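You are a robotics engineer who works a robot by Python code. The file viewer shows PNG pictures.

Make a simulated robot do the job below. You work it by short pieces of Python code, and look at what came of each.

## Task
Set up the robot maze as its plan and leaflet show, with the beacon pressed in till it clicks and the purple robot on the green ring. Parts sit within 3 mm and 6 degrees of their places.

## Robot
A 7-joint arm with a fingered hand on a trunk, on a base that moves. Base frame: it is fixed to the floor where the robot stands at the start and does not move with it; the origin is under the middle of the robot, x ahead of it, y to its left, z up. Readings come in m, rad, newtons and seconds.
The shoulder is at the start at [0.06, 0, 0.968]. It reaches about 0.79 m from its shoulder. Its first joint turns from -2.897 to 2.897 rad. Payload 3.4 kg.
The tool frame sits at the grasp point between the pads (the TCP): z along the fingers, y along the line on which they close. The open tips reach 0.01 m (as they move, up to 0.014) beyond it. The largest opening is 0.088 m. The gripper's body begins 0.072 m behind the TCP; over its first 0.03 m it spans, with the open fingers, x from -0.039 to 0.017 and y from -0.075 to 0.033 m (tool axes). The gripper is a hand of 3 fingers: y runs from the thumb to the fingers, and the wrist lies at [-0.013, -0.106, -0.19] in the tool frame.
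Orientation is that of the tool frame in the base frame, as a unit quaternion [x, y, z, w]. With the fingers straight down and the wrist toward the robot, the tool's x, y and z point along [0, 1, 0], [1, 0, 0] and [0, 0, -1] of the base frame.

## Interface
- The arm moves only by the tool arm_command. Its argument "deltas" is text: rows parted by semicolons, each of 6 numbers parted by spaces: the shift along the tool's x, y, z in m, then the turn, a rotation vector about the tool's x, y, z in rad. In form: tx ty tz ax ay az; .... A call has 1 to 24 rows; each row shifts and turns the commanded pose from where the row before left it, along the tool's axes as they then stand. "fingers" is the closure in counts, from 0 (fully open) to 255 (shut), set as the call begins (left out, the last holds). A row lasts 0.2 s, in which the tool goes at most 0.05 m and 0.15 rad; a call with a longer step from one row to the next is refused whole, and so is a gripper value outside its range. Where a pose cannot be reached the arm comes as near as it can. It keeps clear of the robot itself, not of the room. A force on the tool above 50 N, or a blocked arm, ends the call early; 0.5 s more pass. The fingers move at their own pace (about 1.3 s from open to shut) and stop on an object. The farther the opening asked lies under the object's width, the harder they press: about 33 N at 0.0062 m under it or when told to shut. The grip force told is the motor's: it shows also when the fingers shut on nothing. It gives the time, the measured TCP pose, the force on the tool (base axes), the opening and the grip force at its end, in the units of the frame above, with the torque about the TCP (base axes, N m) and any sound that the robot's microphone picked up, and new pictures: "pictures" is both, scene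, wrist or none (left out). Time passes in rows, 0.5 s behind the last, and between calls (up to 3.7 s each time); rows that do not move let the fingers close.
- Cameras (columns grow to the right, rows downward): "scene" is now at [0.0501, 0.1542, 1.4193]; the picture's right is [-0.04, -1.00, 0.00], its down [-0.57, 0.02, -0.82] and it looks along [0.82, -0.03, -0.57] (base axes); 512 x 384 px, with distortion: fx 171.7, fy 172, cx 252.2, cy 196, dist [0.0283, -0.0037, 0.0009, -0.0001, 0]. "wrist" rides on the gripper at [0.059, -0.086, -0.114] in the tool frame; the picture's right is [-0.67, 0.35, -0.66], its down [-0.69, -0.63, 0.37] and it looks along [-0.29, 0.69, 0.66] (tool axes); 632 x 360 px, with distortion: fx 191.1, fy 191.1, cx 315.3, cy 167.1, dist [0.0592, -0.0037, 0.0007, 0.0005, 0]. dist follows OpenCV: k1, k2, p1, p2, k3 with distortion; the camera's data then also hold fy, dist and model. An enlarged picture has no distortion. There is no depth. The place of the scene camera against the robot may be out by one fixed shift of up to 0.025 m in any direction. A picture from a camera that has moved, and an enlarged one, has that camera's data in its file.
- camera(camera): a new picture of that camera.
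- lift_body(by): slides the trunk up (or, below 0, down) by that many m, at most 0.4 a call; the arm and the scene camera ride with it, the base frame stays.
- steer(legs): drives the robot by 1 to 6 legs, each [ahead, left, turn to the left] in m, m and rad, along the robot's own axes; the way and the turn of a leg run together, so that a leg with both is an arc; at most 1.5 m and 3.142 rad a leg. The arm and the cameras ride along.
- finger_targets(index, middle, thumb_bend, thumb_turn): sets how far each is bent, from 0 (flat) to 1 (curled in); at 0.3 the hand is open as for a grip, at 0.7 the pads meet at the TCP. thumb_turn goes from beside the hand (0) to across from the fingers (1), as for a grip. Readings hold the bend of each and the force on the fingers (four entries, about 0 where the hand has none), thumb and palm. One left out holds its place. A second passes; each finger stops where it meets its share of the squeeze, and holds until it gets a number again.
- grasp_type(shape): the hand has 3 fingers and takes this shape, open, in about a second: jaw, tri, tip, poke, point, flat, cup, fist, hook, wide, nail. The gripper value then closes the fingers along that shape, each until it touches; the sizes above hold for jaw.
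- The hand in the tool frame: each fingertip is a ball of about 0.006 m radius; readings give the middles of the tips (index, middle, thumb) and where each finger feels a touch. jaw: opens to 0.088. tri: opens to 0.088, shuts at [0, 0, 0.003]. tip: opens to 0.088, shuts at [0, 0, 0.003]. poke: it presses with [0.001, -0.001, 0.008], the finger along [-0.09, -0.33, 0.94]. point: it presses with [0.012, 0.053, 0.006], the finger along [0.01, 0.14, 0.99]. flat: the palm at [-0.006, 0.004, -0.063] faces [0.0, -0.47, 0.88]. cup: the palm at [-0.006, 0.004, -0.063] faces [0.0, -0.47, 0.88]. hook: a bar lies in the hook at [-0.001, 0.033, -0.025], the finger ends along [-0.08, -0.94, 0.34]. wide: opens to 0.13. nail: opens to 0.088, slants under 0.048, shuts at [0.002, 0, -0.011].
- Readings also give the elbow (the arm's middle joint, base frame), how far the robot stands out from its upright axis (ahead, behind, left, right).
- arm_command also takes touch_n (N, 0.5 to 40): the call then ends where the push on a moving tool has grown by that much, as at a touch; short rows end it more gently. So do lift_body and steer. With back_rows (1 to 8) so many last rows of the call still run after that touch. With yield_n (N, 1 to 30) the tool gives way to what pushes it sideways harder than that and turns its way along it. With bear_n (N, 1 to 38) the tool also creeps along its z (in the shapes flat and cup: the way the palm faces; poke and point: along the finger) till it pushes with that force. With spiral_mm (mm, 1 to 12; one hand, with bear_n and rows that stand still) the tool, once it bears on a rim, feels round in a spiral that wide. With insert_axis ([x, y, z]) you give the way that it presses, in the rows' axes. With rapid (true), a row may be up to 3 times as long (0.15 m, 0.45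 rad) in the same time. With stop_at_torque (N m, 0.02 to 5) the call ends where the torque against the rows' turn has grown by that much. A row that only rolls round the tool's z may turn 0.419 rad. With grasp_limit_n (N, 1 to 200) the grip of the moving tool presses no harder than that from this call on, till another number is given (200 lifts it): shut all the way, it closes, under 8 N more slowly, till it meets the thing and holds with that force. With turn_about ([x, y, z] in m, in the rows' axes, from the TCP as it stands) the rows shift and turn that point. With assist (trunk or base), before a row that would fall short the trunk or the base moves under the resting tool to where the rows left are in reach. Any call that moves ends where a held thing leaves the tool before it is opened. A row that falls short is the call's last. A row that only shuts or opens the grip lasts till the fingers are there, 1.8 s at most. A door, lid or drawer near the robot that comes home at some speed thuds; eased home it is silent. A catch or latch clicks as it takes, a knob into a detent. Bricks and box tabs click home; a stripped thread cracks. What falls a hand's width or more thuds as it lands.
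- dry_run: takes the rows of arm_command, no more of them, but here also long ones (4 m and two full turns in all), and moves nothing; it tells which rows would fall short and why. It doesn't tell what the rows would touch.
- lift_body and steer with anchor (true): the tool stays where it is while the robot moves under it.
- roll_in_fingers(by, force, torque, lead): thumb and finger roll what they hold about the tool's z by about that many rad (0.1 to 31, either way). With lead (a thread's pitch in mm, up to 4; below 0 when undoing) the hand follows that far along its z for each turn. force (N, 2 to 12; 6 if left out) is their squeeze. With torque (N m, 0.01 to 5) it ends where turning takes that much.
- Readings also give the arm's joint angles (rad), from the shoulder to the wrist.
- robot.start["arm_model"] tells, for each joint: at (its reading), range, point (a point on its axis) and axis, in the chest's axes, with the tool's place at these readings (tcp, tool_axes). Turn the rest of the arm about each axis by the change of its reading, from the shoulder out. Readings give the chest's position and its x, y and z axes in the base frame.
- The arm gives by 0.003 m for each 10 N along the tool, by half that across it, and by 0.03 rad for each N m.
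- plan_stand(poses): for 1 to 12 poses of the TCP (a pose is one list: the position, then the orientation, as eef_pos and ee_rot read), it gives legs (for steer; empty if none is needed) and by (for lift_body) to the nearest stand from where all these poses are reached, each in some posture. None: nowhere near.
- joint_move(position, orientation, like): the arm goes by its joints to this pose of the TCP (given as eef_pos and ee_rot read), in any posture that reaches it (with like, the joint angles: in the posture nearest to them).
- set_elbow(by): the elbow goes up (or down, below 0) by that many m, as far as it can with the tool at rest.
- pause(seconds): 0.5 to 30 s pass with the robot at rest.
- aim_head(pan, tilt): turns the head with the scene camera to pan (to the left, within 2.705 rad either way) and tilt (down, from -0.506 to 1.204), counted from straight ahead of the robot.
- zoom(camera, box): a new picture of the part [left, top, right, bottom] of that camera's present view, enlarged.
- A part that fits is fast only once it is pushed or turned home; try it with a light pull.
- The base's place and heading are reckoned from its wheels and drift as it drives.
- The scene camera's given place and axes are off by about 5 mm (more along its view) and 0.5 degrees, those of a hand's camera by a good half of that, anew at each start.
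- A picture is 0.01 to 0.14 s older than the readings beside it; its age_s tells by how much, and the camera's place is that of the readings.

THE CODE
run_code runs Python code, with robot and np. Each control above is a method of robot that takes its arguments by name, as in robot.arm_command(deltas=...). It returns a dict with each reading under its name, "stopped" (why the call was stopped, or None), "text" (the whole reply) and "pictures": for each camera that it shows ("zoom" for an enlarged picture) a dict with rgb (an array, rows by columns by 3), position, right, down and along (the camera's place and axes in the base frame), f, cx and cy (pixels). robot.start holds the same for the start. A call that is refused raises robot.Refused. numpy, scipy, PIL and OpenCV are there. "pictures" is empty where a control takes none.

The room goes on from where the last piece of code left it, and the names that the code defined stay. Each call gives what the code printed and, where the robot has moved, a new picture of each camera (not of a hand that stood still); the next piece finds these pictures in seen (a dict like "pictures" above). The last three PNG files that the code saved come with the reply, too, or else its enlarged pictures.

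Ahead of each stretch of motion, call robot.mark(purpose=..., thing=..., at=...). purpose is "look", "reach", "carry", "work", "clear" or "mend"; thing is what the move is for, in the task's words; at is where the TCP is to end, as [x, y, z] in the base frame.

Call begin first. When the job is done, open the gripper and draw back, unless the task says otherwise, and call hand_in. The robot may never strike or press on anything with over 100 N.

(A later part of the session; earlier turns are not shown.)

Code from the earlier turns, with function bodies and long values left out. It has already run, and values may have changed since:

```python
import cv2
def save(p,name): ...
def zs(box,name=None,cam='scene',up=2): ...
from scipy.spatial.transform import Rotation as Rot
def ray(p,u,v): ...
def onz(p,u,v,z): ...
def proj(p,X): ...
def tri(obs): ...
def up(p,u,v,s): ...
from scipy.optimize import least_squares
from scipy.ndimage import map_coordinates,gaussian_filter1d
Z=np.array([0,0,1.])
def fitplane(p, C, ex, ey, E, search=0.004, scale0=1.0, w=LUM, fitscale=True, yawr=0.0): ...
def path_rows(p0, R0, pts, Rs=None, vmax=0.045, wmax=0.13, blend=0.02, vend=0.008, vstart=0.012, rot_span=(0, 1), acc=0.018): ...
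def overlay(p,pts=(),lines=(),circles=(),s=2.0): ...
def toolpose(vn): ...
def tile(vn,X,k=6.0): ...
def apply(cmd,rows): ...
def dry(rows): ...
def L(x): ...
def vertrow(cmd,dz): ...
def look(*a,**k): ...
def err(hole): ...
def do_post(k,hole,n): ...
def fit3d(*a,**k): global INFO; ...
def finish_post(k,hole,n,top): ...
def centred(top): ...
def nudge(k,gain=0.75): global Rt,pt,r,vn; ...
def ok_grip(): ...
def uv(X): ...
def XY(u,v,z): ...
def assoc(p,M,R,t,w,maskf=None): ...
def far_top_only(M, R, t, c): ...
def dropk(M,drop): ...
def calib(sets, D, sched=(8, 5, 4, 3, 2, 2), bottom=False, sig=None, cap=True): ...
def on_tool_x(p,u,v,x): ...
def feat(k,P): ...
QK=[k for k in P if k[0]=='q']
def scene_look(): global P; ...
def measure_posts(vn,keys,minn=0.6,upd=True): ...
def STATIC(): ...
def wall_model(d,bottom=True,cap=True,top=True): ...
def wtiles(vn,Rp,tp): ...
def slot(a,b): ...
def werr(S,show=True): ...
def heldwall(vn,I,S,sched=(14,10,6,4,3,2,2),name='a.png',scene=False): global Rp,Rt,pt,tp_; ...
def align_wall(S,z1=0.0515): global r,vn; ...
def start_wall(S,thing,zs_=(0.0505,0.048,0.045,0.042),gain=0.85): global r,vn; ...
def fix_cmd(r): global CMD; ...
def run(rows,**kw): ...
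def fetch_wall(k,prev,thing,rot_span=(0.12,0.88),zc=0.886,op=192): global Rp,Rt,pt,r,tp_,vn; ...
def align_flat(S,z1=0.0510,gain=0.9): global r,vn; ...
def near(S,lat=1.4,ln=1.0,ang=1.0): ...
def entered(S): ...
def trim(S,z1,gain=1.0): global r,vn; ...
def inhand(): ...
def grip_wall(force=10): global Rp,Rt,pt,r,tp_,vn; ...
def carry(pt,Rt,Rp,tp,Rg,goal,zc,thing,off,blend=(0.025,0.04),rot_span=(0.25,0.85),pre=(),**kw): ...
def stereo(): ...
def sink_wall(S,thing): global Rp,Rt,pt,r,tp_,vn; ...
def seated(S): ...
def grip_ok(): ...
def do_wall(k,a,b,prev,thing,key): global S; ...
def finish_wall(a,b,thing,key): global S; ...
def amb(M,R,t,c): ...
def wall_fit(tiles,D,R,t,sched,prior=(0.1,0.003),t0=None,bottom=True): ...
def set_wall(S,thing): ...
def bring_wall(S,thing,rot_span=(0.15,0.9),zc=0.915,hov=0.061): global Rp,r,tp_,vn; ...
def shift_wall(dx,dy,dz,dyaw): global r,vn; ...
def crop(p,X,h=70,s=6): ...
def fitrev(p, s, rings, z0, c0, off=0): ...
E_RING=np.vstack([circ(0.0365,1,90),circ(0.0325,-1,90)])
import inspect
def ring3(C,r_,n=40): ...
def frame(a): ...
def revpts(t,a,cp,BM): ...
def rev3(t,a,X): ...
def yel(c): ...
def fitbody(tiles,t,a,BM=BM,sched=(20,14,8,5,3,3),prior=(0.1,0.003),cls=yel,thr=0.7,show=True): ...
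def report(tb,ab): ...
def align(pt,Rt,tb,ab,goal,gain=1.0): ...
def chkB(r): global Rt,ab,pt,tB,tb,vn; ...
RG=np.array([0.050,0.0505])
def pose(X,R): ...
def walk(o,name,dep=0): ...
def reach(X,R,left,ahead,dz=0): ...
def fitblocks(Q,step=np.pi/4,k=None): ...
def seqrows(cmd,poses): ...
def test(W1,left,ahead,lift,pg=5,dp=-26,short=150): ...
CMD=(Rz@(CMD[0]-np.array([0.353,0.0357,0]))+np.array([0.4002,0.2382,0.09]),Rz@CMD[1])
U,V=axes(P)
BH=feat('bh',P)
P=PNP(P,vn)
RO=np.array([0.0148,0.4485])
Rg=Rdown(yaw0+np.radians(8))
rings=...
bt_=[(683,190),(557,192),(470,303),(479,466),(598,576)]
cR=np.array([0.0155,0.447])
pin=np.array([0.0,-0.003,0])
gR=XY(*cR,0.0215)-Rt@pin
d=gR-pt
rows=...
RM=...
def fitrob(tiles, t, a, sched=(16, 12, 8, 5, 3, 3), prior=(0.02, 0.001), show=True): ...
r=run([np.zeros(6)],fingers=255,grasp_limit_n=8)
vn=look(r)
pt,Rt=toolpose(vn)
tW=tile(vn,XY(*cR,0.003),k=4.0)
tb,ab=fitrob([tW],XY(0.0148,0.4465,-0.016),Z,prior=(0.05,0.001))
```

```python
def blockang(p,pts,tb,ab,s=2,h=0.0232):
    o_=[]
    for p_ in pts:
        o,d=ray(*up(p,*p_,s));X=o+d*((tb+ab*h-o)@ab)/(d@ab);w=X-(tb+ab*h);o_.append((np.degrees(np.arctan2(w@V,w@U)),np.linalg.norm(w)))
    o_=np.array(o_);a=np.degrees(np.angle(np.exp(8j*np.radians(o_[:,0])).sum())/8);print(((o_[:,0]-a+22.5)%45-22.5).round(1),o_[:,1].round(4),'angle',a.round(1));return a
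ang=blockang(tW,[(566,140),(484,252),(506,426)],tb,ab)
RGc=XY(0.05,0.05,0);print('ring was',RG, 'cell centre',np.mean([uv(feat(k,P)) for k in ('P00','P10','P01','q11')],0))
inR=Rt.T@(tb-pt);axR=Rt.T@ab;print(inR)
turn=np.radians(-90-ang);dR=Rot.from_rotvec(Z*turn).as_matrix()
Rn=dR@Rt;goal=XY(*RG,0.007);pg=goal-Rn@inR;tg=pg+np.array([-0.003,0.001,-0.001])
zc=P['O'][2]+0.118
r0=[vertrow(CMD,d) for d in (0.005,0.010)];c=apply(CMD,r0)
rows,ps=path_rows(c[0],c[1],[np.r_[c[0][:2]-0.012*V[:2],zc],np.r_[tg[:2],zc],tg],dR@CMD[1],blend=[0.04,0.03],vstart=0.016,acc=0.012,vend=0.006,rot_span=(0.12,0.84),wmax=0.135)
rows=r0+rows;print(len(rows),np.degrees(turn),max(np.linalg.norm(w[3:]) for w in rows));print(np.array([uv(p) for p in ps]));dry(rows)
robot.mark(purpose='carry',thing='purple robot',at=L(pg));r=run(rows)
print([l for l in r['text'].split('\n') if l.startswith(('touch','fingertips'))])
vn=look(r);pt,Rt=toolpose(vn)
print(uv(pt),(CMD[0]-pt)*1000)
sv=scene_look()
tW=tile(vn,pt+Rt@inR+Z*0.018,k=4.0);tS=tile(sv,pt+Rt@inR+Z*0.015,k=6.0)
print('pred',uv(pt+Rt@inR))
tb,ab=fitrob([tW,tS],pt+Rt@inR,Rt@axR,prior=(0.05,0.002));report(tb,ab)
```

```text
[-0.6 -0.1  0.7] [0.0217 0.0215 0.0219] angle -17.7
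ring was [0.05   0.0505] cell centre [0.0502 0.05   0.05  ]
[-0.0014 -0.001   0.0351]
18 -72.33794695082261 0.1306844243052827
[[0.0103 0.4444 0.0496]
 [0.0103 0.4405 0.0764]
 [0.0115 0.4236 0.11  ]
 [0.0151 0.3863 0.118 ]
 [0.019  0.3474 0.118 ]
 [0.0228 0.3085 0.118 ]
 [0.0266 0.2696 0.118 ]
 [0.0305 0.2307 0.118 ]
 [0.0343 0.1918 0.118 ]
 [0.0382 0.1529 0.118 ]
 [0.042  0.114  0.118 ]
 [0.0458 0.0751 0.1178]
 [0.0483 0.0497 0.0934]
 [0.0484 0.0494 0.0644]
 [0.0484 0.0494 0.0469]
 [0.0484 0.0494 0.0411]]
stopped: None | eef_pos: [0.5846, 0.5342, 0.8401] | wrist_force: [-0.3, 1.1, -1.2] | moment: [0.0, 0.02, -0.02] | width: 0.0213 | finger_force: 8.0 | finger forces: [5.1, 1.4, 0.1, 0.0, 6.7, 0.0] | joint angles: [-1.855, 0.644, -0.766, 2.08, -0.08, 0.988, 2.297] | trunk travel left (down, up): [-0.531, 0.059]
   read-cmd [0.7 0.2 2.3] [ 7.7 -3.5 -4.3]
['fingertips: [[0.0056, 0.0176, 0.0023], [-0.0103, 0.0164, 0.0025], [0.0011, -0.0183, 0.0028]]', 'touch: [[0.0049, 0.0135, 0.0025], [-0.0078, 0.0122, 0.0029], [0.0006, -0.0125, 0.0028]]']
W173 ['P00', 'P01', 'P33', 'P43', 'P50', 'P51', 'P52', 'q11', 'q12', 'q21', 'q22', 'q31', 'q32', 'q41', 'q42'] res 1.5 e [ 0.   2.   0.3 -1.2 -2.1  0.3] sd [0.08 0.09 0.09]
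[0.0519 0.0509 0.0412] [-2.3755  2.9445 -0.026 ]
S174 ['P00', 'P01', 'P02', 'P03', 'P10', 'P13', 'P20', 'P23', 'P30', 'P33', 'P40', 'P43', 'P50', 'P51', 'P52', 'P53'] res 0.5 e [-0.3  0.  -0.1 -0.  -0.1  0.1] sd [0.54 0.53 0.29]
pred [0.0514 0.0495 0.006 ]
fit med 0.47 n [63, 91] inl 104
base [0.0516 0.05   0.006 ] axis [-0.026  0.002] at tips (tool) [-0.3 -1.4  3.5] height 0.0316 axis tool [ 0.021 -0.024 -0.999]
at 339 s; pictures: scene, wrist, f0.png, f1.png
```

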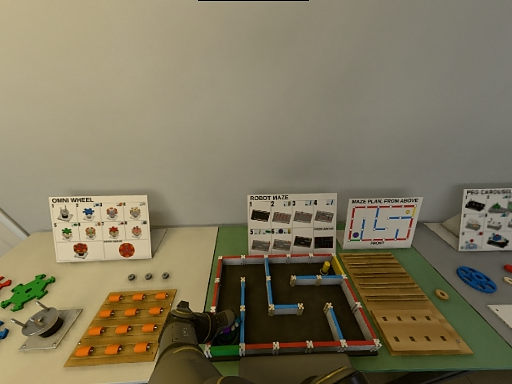

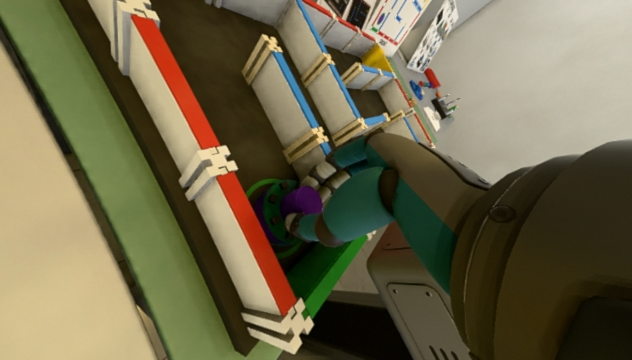

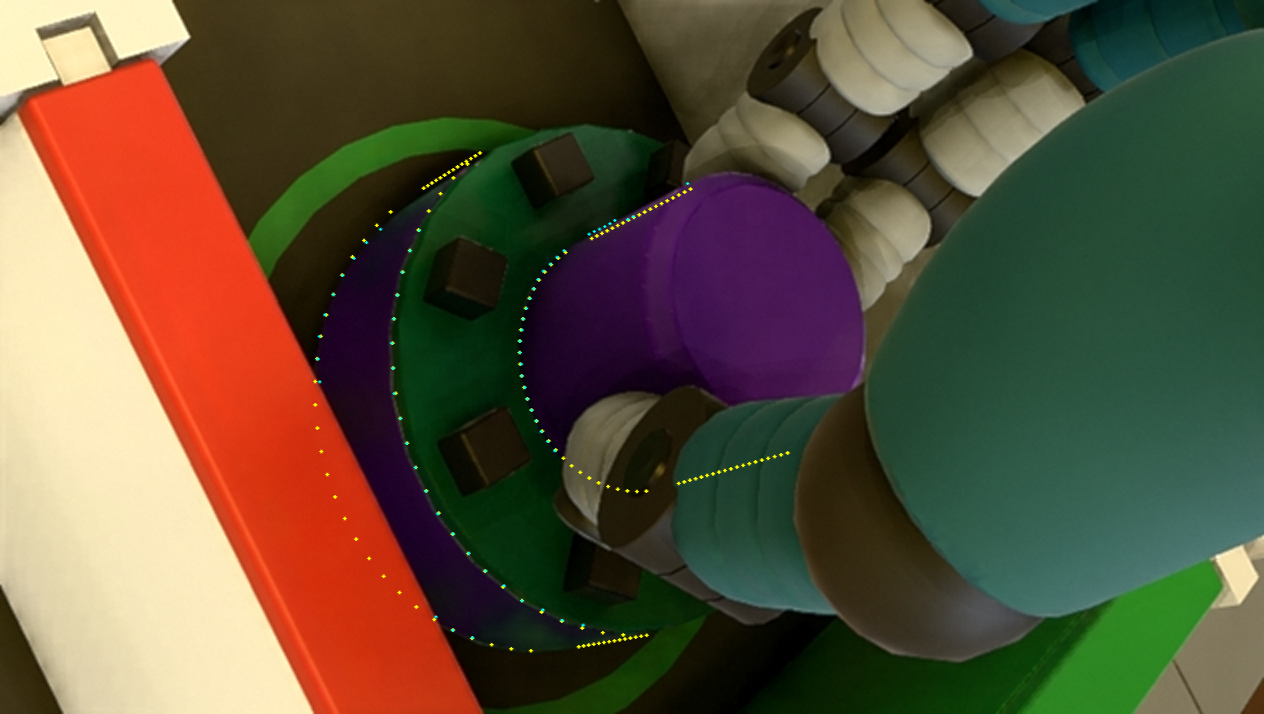

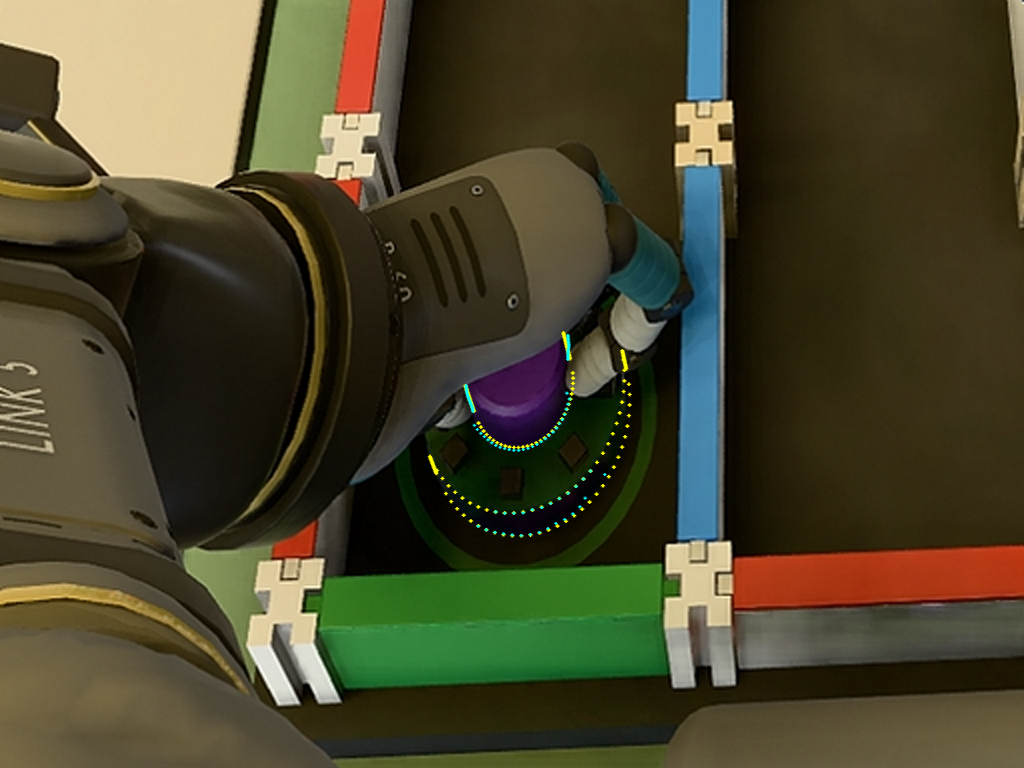

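```python
ang=blockang(tW,[(563,162),(477,273),(495,443)],tb,ab)
for t_ in (tW,tS):
    f=fitplane(t_,XY(*RG,0),U,V,E_RING,search=0.002,fitscale=False);print(uv(f['C']),f['rms'],f['n'])
inR=Rt.T@(tb-pt);axR=Rt.T@ab
goal=XY(0.0502,0.0502,0.0045)
pg,dR=align(pt,Rt,tb,ab,goal,gain=0.8)
rows,ps=path_rows(CMD[0],CMD[1],[CMD[0]+pg-pt],dR@CMD[1],vstart=0.0015,acc=0.0,vend=0.0015)
c=apply(CMD,rows);rows+=[vertrow(c,-0.001)]*6
print(len(rows),(pg-pt)*1000);dry(rows)
robot.mark(purpose='carry',thing='purple robot',at=L(pg-Z*0.003));r=run(rows,touch_n=2.5)
def chkR(r):
    global vn,sv,pt,Rt,tb,ab,tW,tS
    vn=look(r);pt,Rt=toolpose(vn);print(uv(pt),(CMD[0]-pt)*1000)
    sv=scene_look()
    tW=tile(vn,pt+Rt@inR+Z*0.018,k=4.0);tS=tile(sv,pt+Rt@inR+Z*0.015,k=6.0)
    print('pred',uv(pt+Rt@inR))
    tb,ab=fitrob([tW,tS],pt+Rt@inR,Rt@axR,prior=(0.05,0.002));report(tb,ab)
chkR(r)
```

```text
[ 1.2  0.1 -1.3] [0.0221 0.0222 0.022 ] angle -1.0
[0.0497 0.0498 0.    ] 0.00027589861133253994 0.18888888888888888
[0.05   0.0506 0.    ] 0.00018071617469344323 0.31666666666666665
8 [-0.0386  0.6303 -1.5497]
stopped: stopped in row 6: the force on the tool changed by as much as was asked; the commanded pose now lies on the row's line, as far along as the tool got | eef_pos: [0.5852, 0.5363, 0.8379] | wrist_force: [0.4, -0.4, -0.1] | moment: [0.0, -0.03, -0.01] | width: 0.0215 | finger_force: 8.0 | finger forces: [5.3, 1.9, 0.1, 0.0, 6.8, 0.0] | joint angles: [-1.85, 0.644, -0.766, 2.084, -0.075, 0.969, 2.297] | trunk travel left (down, up): [-0.532, 0.058] | stopped in row 6: the force on the tool changed by as much as was asked; the commanded pose now lies on the row's line, as far along as the tool got
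   read-cmd [1.3 1.6 7.7] [ 2.2 -8.4 -6.3]
W175 ['P00', 'P01', 'P33', 'P43', 'P50', 'P51', 'P52', 'P53', 'q11', 'q12', 'q21', 'q22', 'q31', 'q32', 'q41', 'q42'] res 1.0 e [ 1.2  2.3  0.1 -0.3 -1.1  1.6] sd [0.07 0.09 0.08]
[0.0501 0.0525 0.0391] [-3.4706  1.4568  0.8702]
S176 ['P00', 'P01', 'P02', 'P03', 'P10', 'P13', 'P20', 'P23', 'P30', 'P33', 'P40', 'P43', 'P50', 'P51', 'P52', 'P53'] res 0.6 e [-0.3  0.  -0.2 -0.1 -0.1  0.2] sd [0.54 0.53 0.29]
pred [0.0493 0.0517 0.004 ]
fit med 0.49 n [55, 92] inl 99
base [0.0493 0.0518 0.0041] axis [-0.015 -0.009] at tips (tool) [-0.4 -1.6  3.5] height 0.0315 axis tool [ 0.016 -0.032 -0.999]
at 341 s; pictures: scene, wrist, f0.png, f1.png
```

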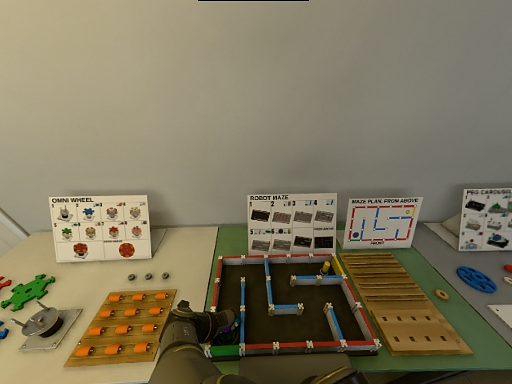

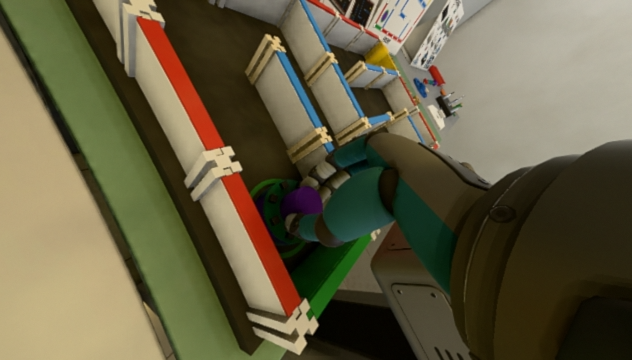

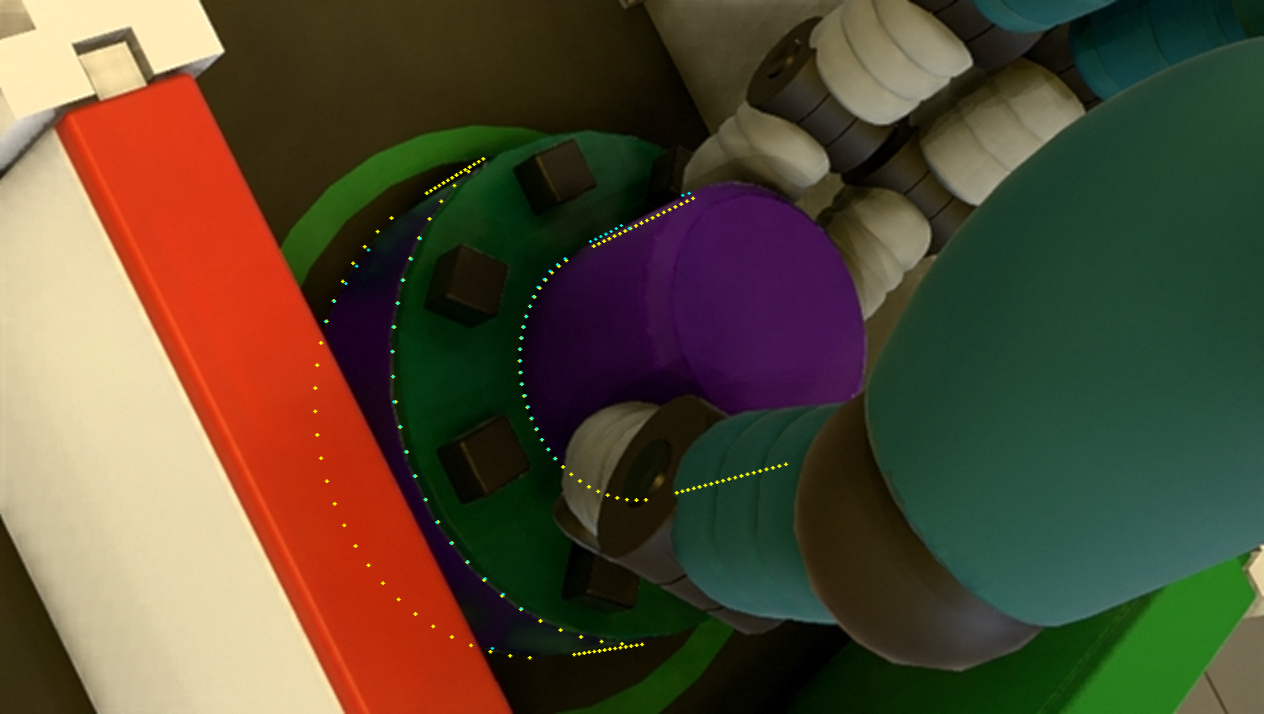

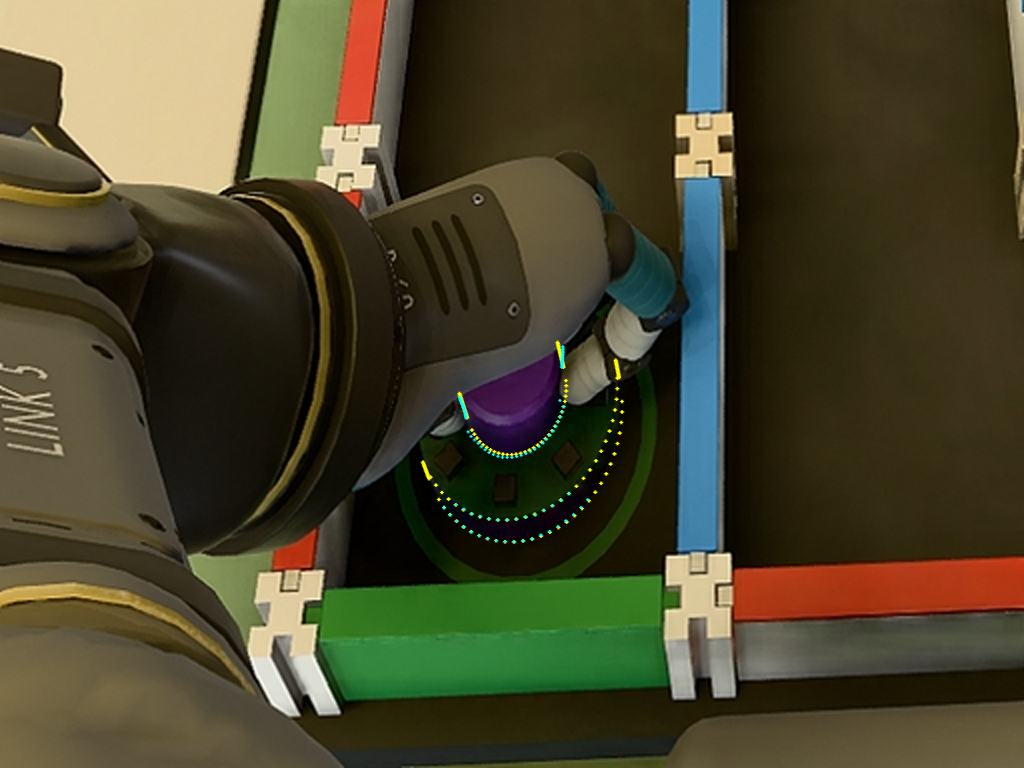

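```python
p=CMD[0].copy();p[2]=r['eef_pos'][2]-0.0023;CMD=(p,CMD[1])
d=U*0.0006-V*0.0012
rows=[np.r_[CMD[1].T@d/2,0,0,0]]*2+[np.zeros(6),vertrow(CMD,-0.0008)]+[np.zeros(6)]*3
robot.mark(purpose='carry',thing='purple robot',at=L(pt+d-Z*0.0005));r=run(rows)
chkR(r)
```

```text
stopped: None | eef_pos: [0.5856, 0.5357, 0.8374] | wrist_force: [0.5, 0.7, 2.4] | mean force: [0.0, 0.56, 2.32] | moment: [-0.04, -0.04, 0.01] | width: 0.0227 | finger_force: 7.9 | finger forces: [5.6, 1.8, 0.1, 0.0, 6.9, 0.1] | joint angles: [-1.852, 0.644, -0.764, 2.086, -0.075, 0.967, 2.3] | trunk travel left (down, up): [-0.532, 0.058]
   read-cmd [2.7 1.9 2.6] [ 2.2 -8.4 -6.3]
W177 ['P00', 'P01', 'P33', 'P43', 'P50', 'P51', 'P52', 'q11', 'q12', 'q21', 'q22', 'q31', 'q32', 'q41', 'q42'] res 1.0 e [ 0.9  0.9  1.  -0.1 -2.3  1.1] sd [0.07 0.09 0.08]
[0.0505 0.0517 0.0384] [-3.8336  1.1084 -0.2533]
S178 ['P00', 'P01', 'P02', 'P03', 'P10', 'P13', 'P20', 'P23', 'P30', 'P33', 'P40', 'P43', 'P50', 'P51', 'P52', 'P53'] res 0.6 e [-0.3  0.  -0.2 -0.1 -0.   0.1] sd [0.54 0.53 0.29]
pred [0.0496 0.0509 0.0033]
fit med 0.5 n [62, 89] inl 95
base [0.0498 0.0508 0.0042] axis [-0.027 -0.012] at tips (tool) [-0.6 -1.9  3.5] height 0.0308 axis tool [ 0.017 -0.043 -0.999]
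at 342 s; pictures: scene, wrist, f0.png, f1.png
```

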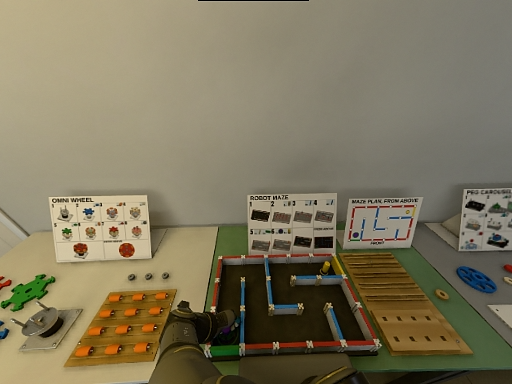

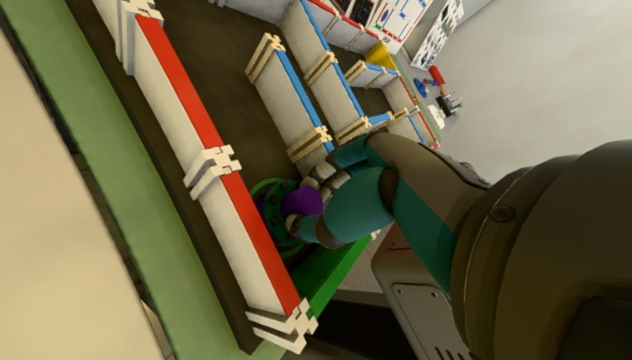

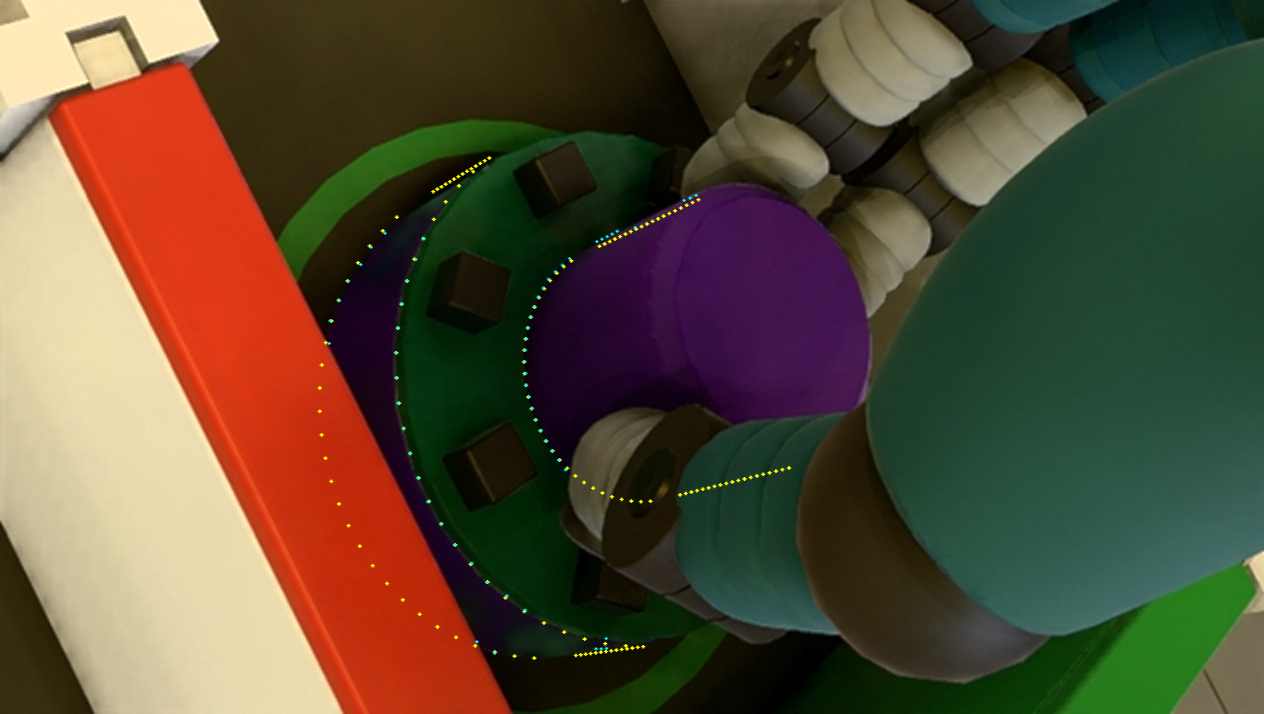

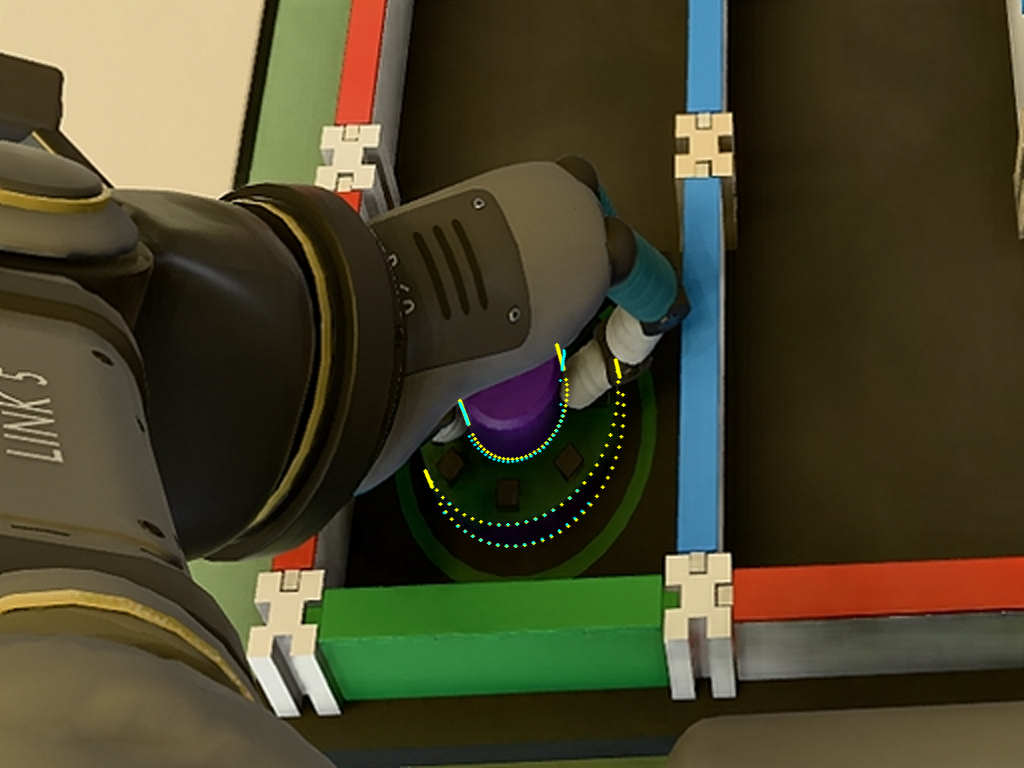

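```python
r0=[np.zeros(6),np.zeros(6)];c=apply(CMD,r0)
end=XY(-0.05,0.07,0.19)
rows,ps=path_rows(c[0],c[1],[np.r_[c[0][:2],P['O'][2]+0.13],end],None,blend=[0.035],vstart=0.008,acc=0.012,vend=0.01)
print(np.array([uv(p) for p in ps]));dry(r0+rows)
robot.mark(purpose='clear',thing='purple robot',at=L(end))
r=run(r0[:1],fingers=140);r=run(rows)
vn=look(r);pt,Rt=toolpose(vn);sv=scene_look()
X=XY(*RG,0.02);tW=tile(vn,X,k=5.0);tS=tile(sv,X,k=6.0)
tb,ab=fitrob([tW,tS],XY(0.05,0.0505,0.004),Z,prior=(0.05,0.002));print(uv(tb),ab@U,ab@V)
for t_ in (tW,tS):
    f=fitplane(t_,XY(*RG,0),U,V,E_RING,search=0.002,fitscale=False);print(uv(f['C']),f['rms'],f['n'])
```

```text
[[ 0.0484  0.0484  0.0457]
 [ 0.0484  0.0484  0.0646]
 [ 0.0484  0.0484  0.0948]
 [ 0.0358  0.0511  0.1334]
 [ 0.0023  0.0585  0.1581]
 [-0.0246  0.0644  0.1745]
 [-0.0421  0.0683  0.1852]
 [-0.05    0.07    0.19  ]]
stopped: None | eef_pos: [0.5851, 0.5364, 0.8376] | wrist_force: [0.5, 0.4, -0.5] | mean force: [0.1, 0.13, 0.8] | moment: [-0.01, -0.01, -0.02] | width: 0.0393 | finger_force: 0.0 | finger forces: [0.0, 0.2, 0.0, 0.0, 0.0, 0.1] | joint angles: [-1.85, 0.646, -0.764, 2.087, -0.075, 0.963, 2.299] | trunk travel left (down, up): [-0.532, 0.058]
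   read-cmd [2.2 2.6 2.8] [ 2.2 -8.4 -6.3]
stopped: None | eef_pos: [0.5802, 0.6331, 0.9899] | wrist_force: [-0.8, -0.1, -0.2] | moment: [-0.02, -0.02, -0.07] | width: 0.0401 | finger_force: 0.0 | finger forces: [0.1, 0.1, 0.1, 0.0, 0.1, 0.0] | joint angles: [-1.791, 0.597, -0.812, 1.524, -0.11, 1.527, 2.161] | trunk travel left (down, up): [-0.532, 0.058]
   read-cmd [ 3.4 -1.2  3.3] [ 2.2 -8.4 -6.3]
W179 ['P00', 'P01', 'P02', 'P03', 'P13', 'P23', 'P33', 'P43', 'P52', 'P53', 'q12', 'q22', 'q32', 'q42'] res 0.8 e [ 0.3  0.8  1.2  0.7 -2.3  0.5] sd [0.19 0.26 0.16]
S180 ['P01', 'P02', 'P03', 'P10', 'P20', 'P23', 'P30', 'P33', 'P40', 'P43', 'P50', 'P51', 'P52', 'P53'] res 0.6 e [-0.3  0.1 -0.2 -0.1 -0.1  0.1] sd [0.55 0.56 0.31]
fit med 0.27 n [79, 87] inl 134
[0.0498 0.0505 0.0044] -0.03516714601773538 -0.02094554640860727
[0.0502 0.0496 0.    ] 0.0001684449020163291 0.21666666666666667
[0.05   0.0501 0.    ] 0.00022779410289799033 0.39444444444444443
at 346 s; pictures: scene, wrist, f0.png, f1.png
```

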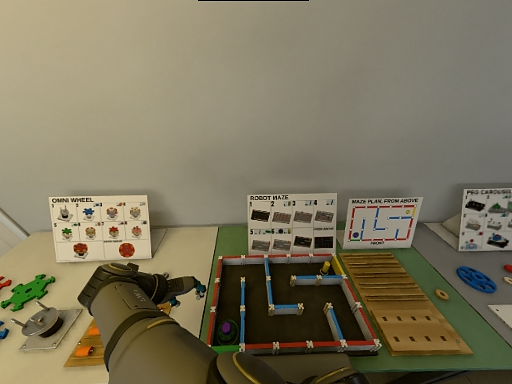

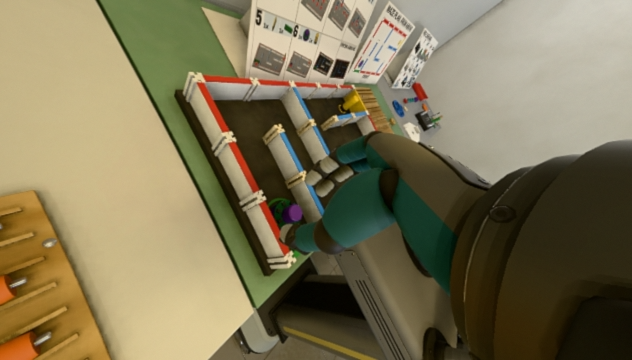

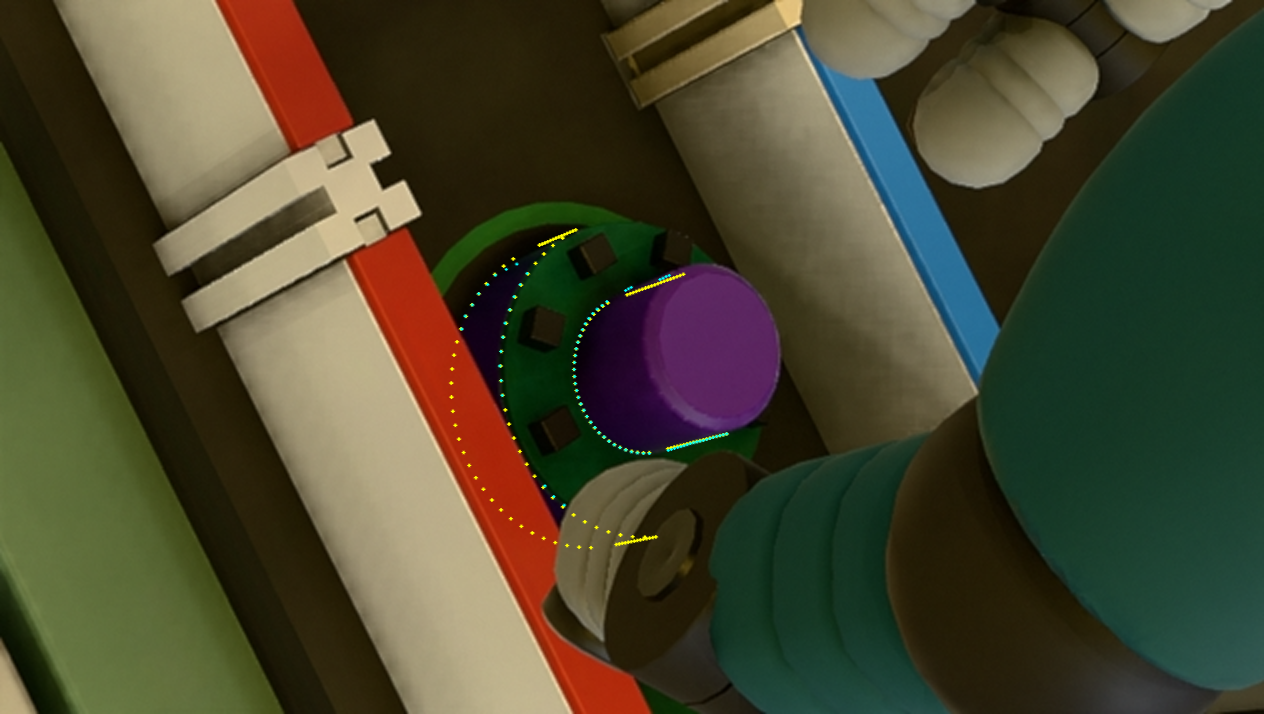

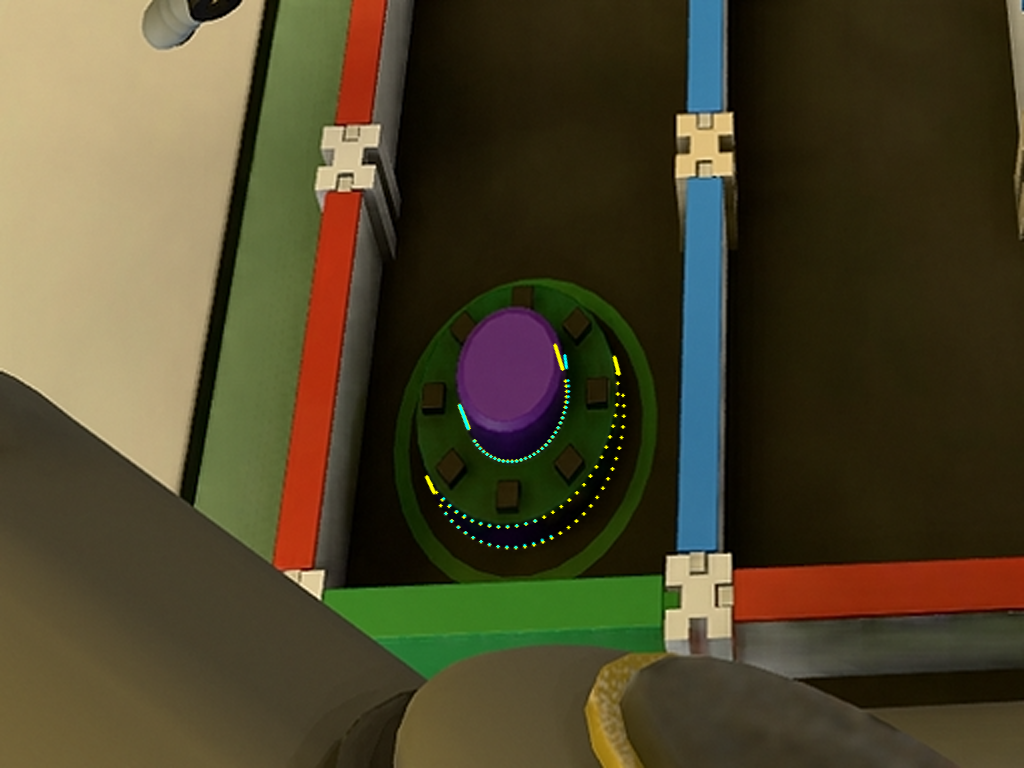

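```python
X,e=tri([up(tW,720,342,2),up(tS,509,365,2)]);print('knob top',uv(X),np.round(e,4))
bs=[(523,298),(577,322),(597,391),(568,462),(508,494),(450,467),(432,397)][::-1]
fitblocks(np.array([uv(onz(*up(tS,*p_,2),P['O'][2]+0.027))[:2] for p_ in bs]))
measure_posts(sv,QK)
tA=tile(sv,XY(0.25,0.15,0.03),k=2.7);save(cv2.resize(tA['rgb'],None,fx=2.4,fy=2.4,interpolation=cv2.INTER_CUBIC),'a1.png')
z=zs([335,190,430,255],'a2.png',up=2)
tB=tile(sv,XY(0.42,0.24,0.03),k=6.0);save(cv2.resize(tB['rgb'],None,fx=2,fy=2,interpolation=cv2.INTER_CUBIC),'a3.png')
t1,a1=fitbody([tB],BH+Z*0.0003,Z,prior=(0.05,0.001),sched=(6,4,3,3),show=False);print('beacon',uv(t1),a1@U,a1@V)
```

```text
knob top [0.0494 0.0504 0.046 ] [0.0001 0.0001]
centre [0.0493 0.05  ] r 0.0221 angle mod 45 -0.2 res 0.0003
S180 q11 [ 0.28 -0.24] -0.3 0.82 
S180 q12 [-0.03 -0.16] 2.5 0.93 
S180 q21 [-0.08  0.24] -0.1 0.8 
S180 q22 [0.16 0.19] -0.2 0.73 
S180 q31 [0.22 0.21] -0.1 0.91 
S180 q32 [-0.35  0.18] 0.2 0.79 
S180 q41 [0.15 0.15] 0.4 0.92 
S180 q42 [0.15 0.22] -0.4 0.84 
fit med 0.22 n [158] inl 158
beacon [0.4503 0.25   0.0006] -0.014914584874071438 -0.01920851232186465
at 346 s; pictures: a1.png, a2.png, a3.png
```

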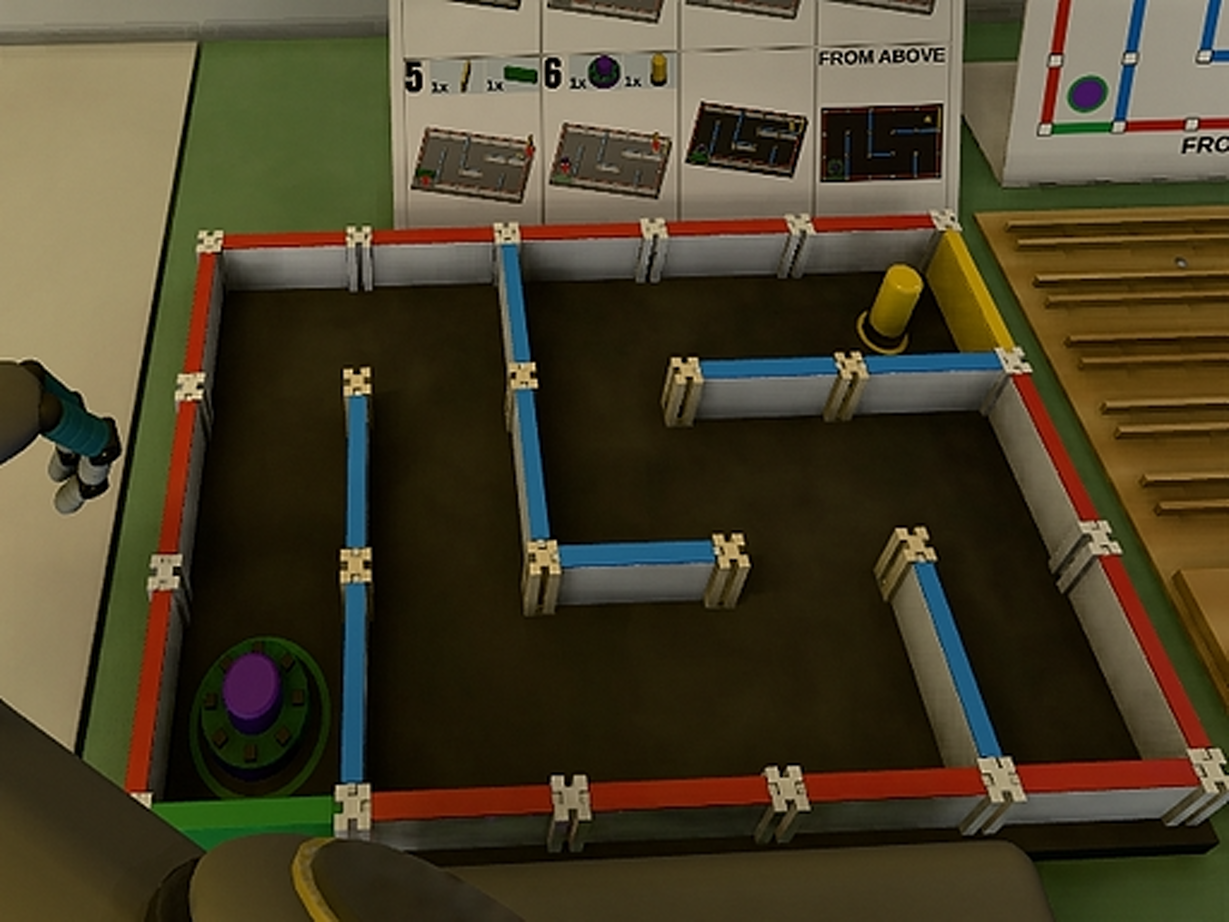

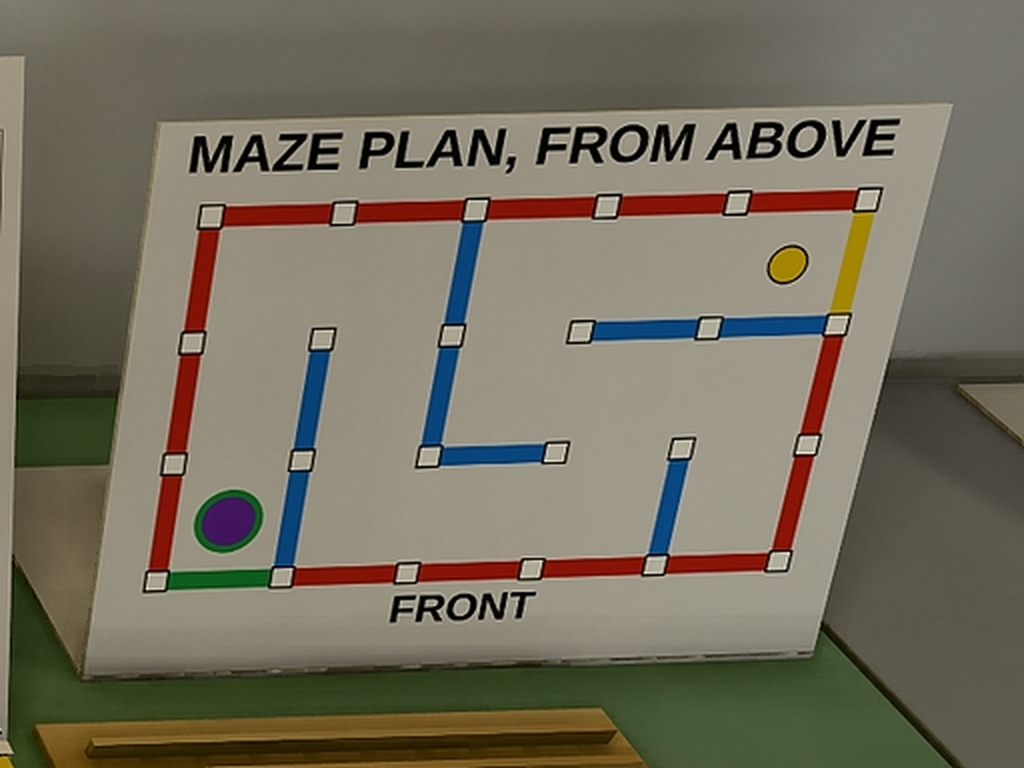

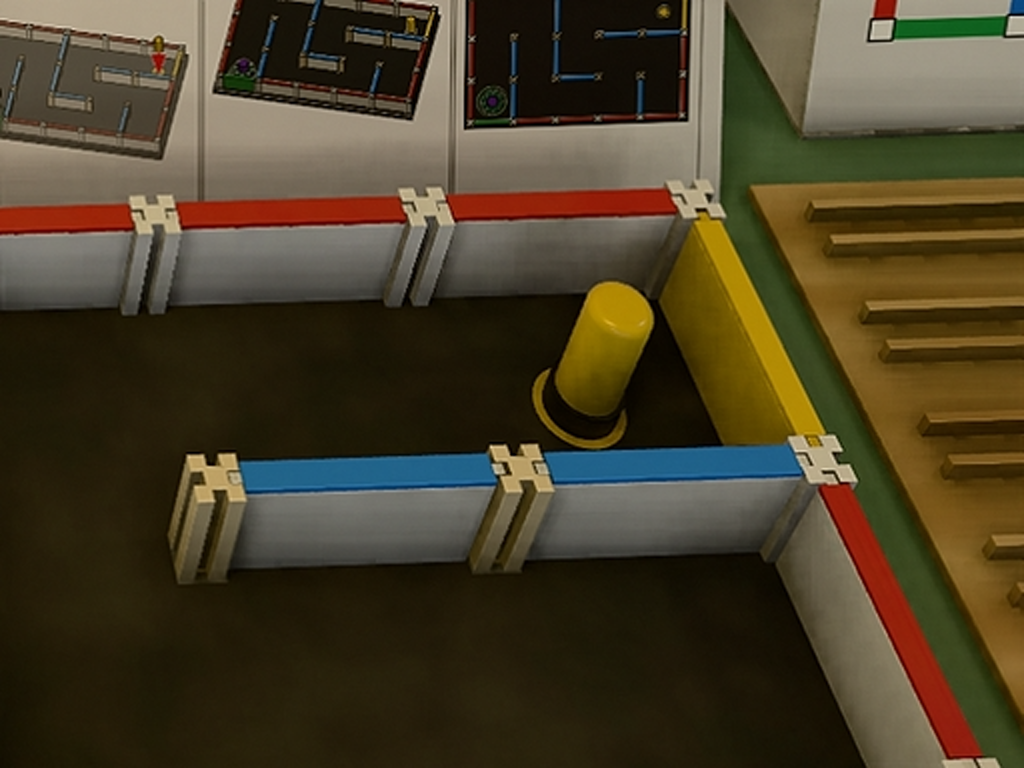

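Request:
hand_in()

```text
Handed in.
```

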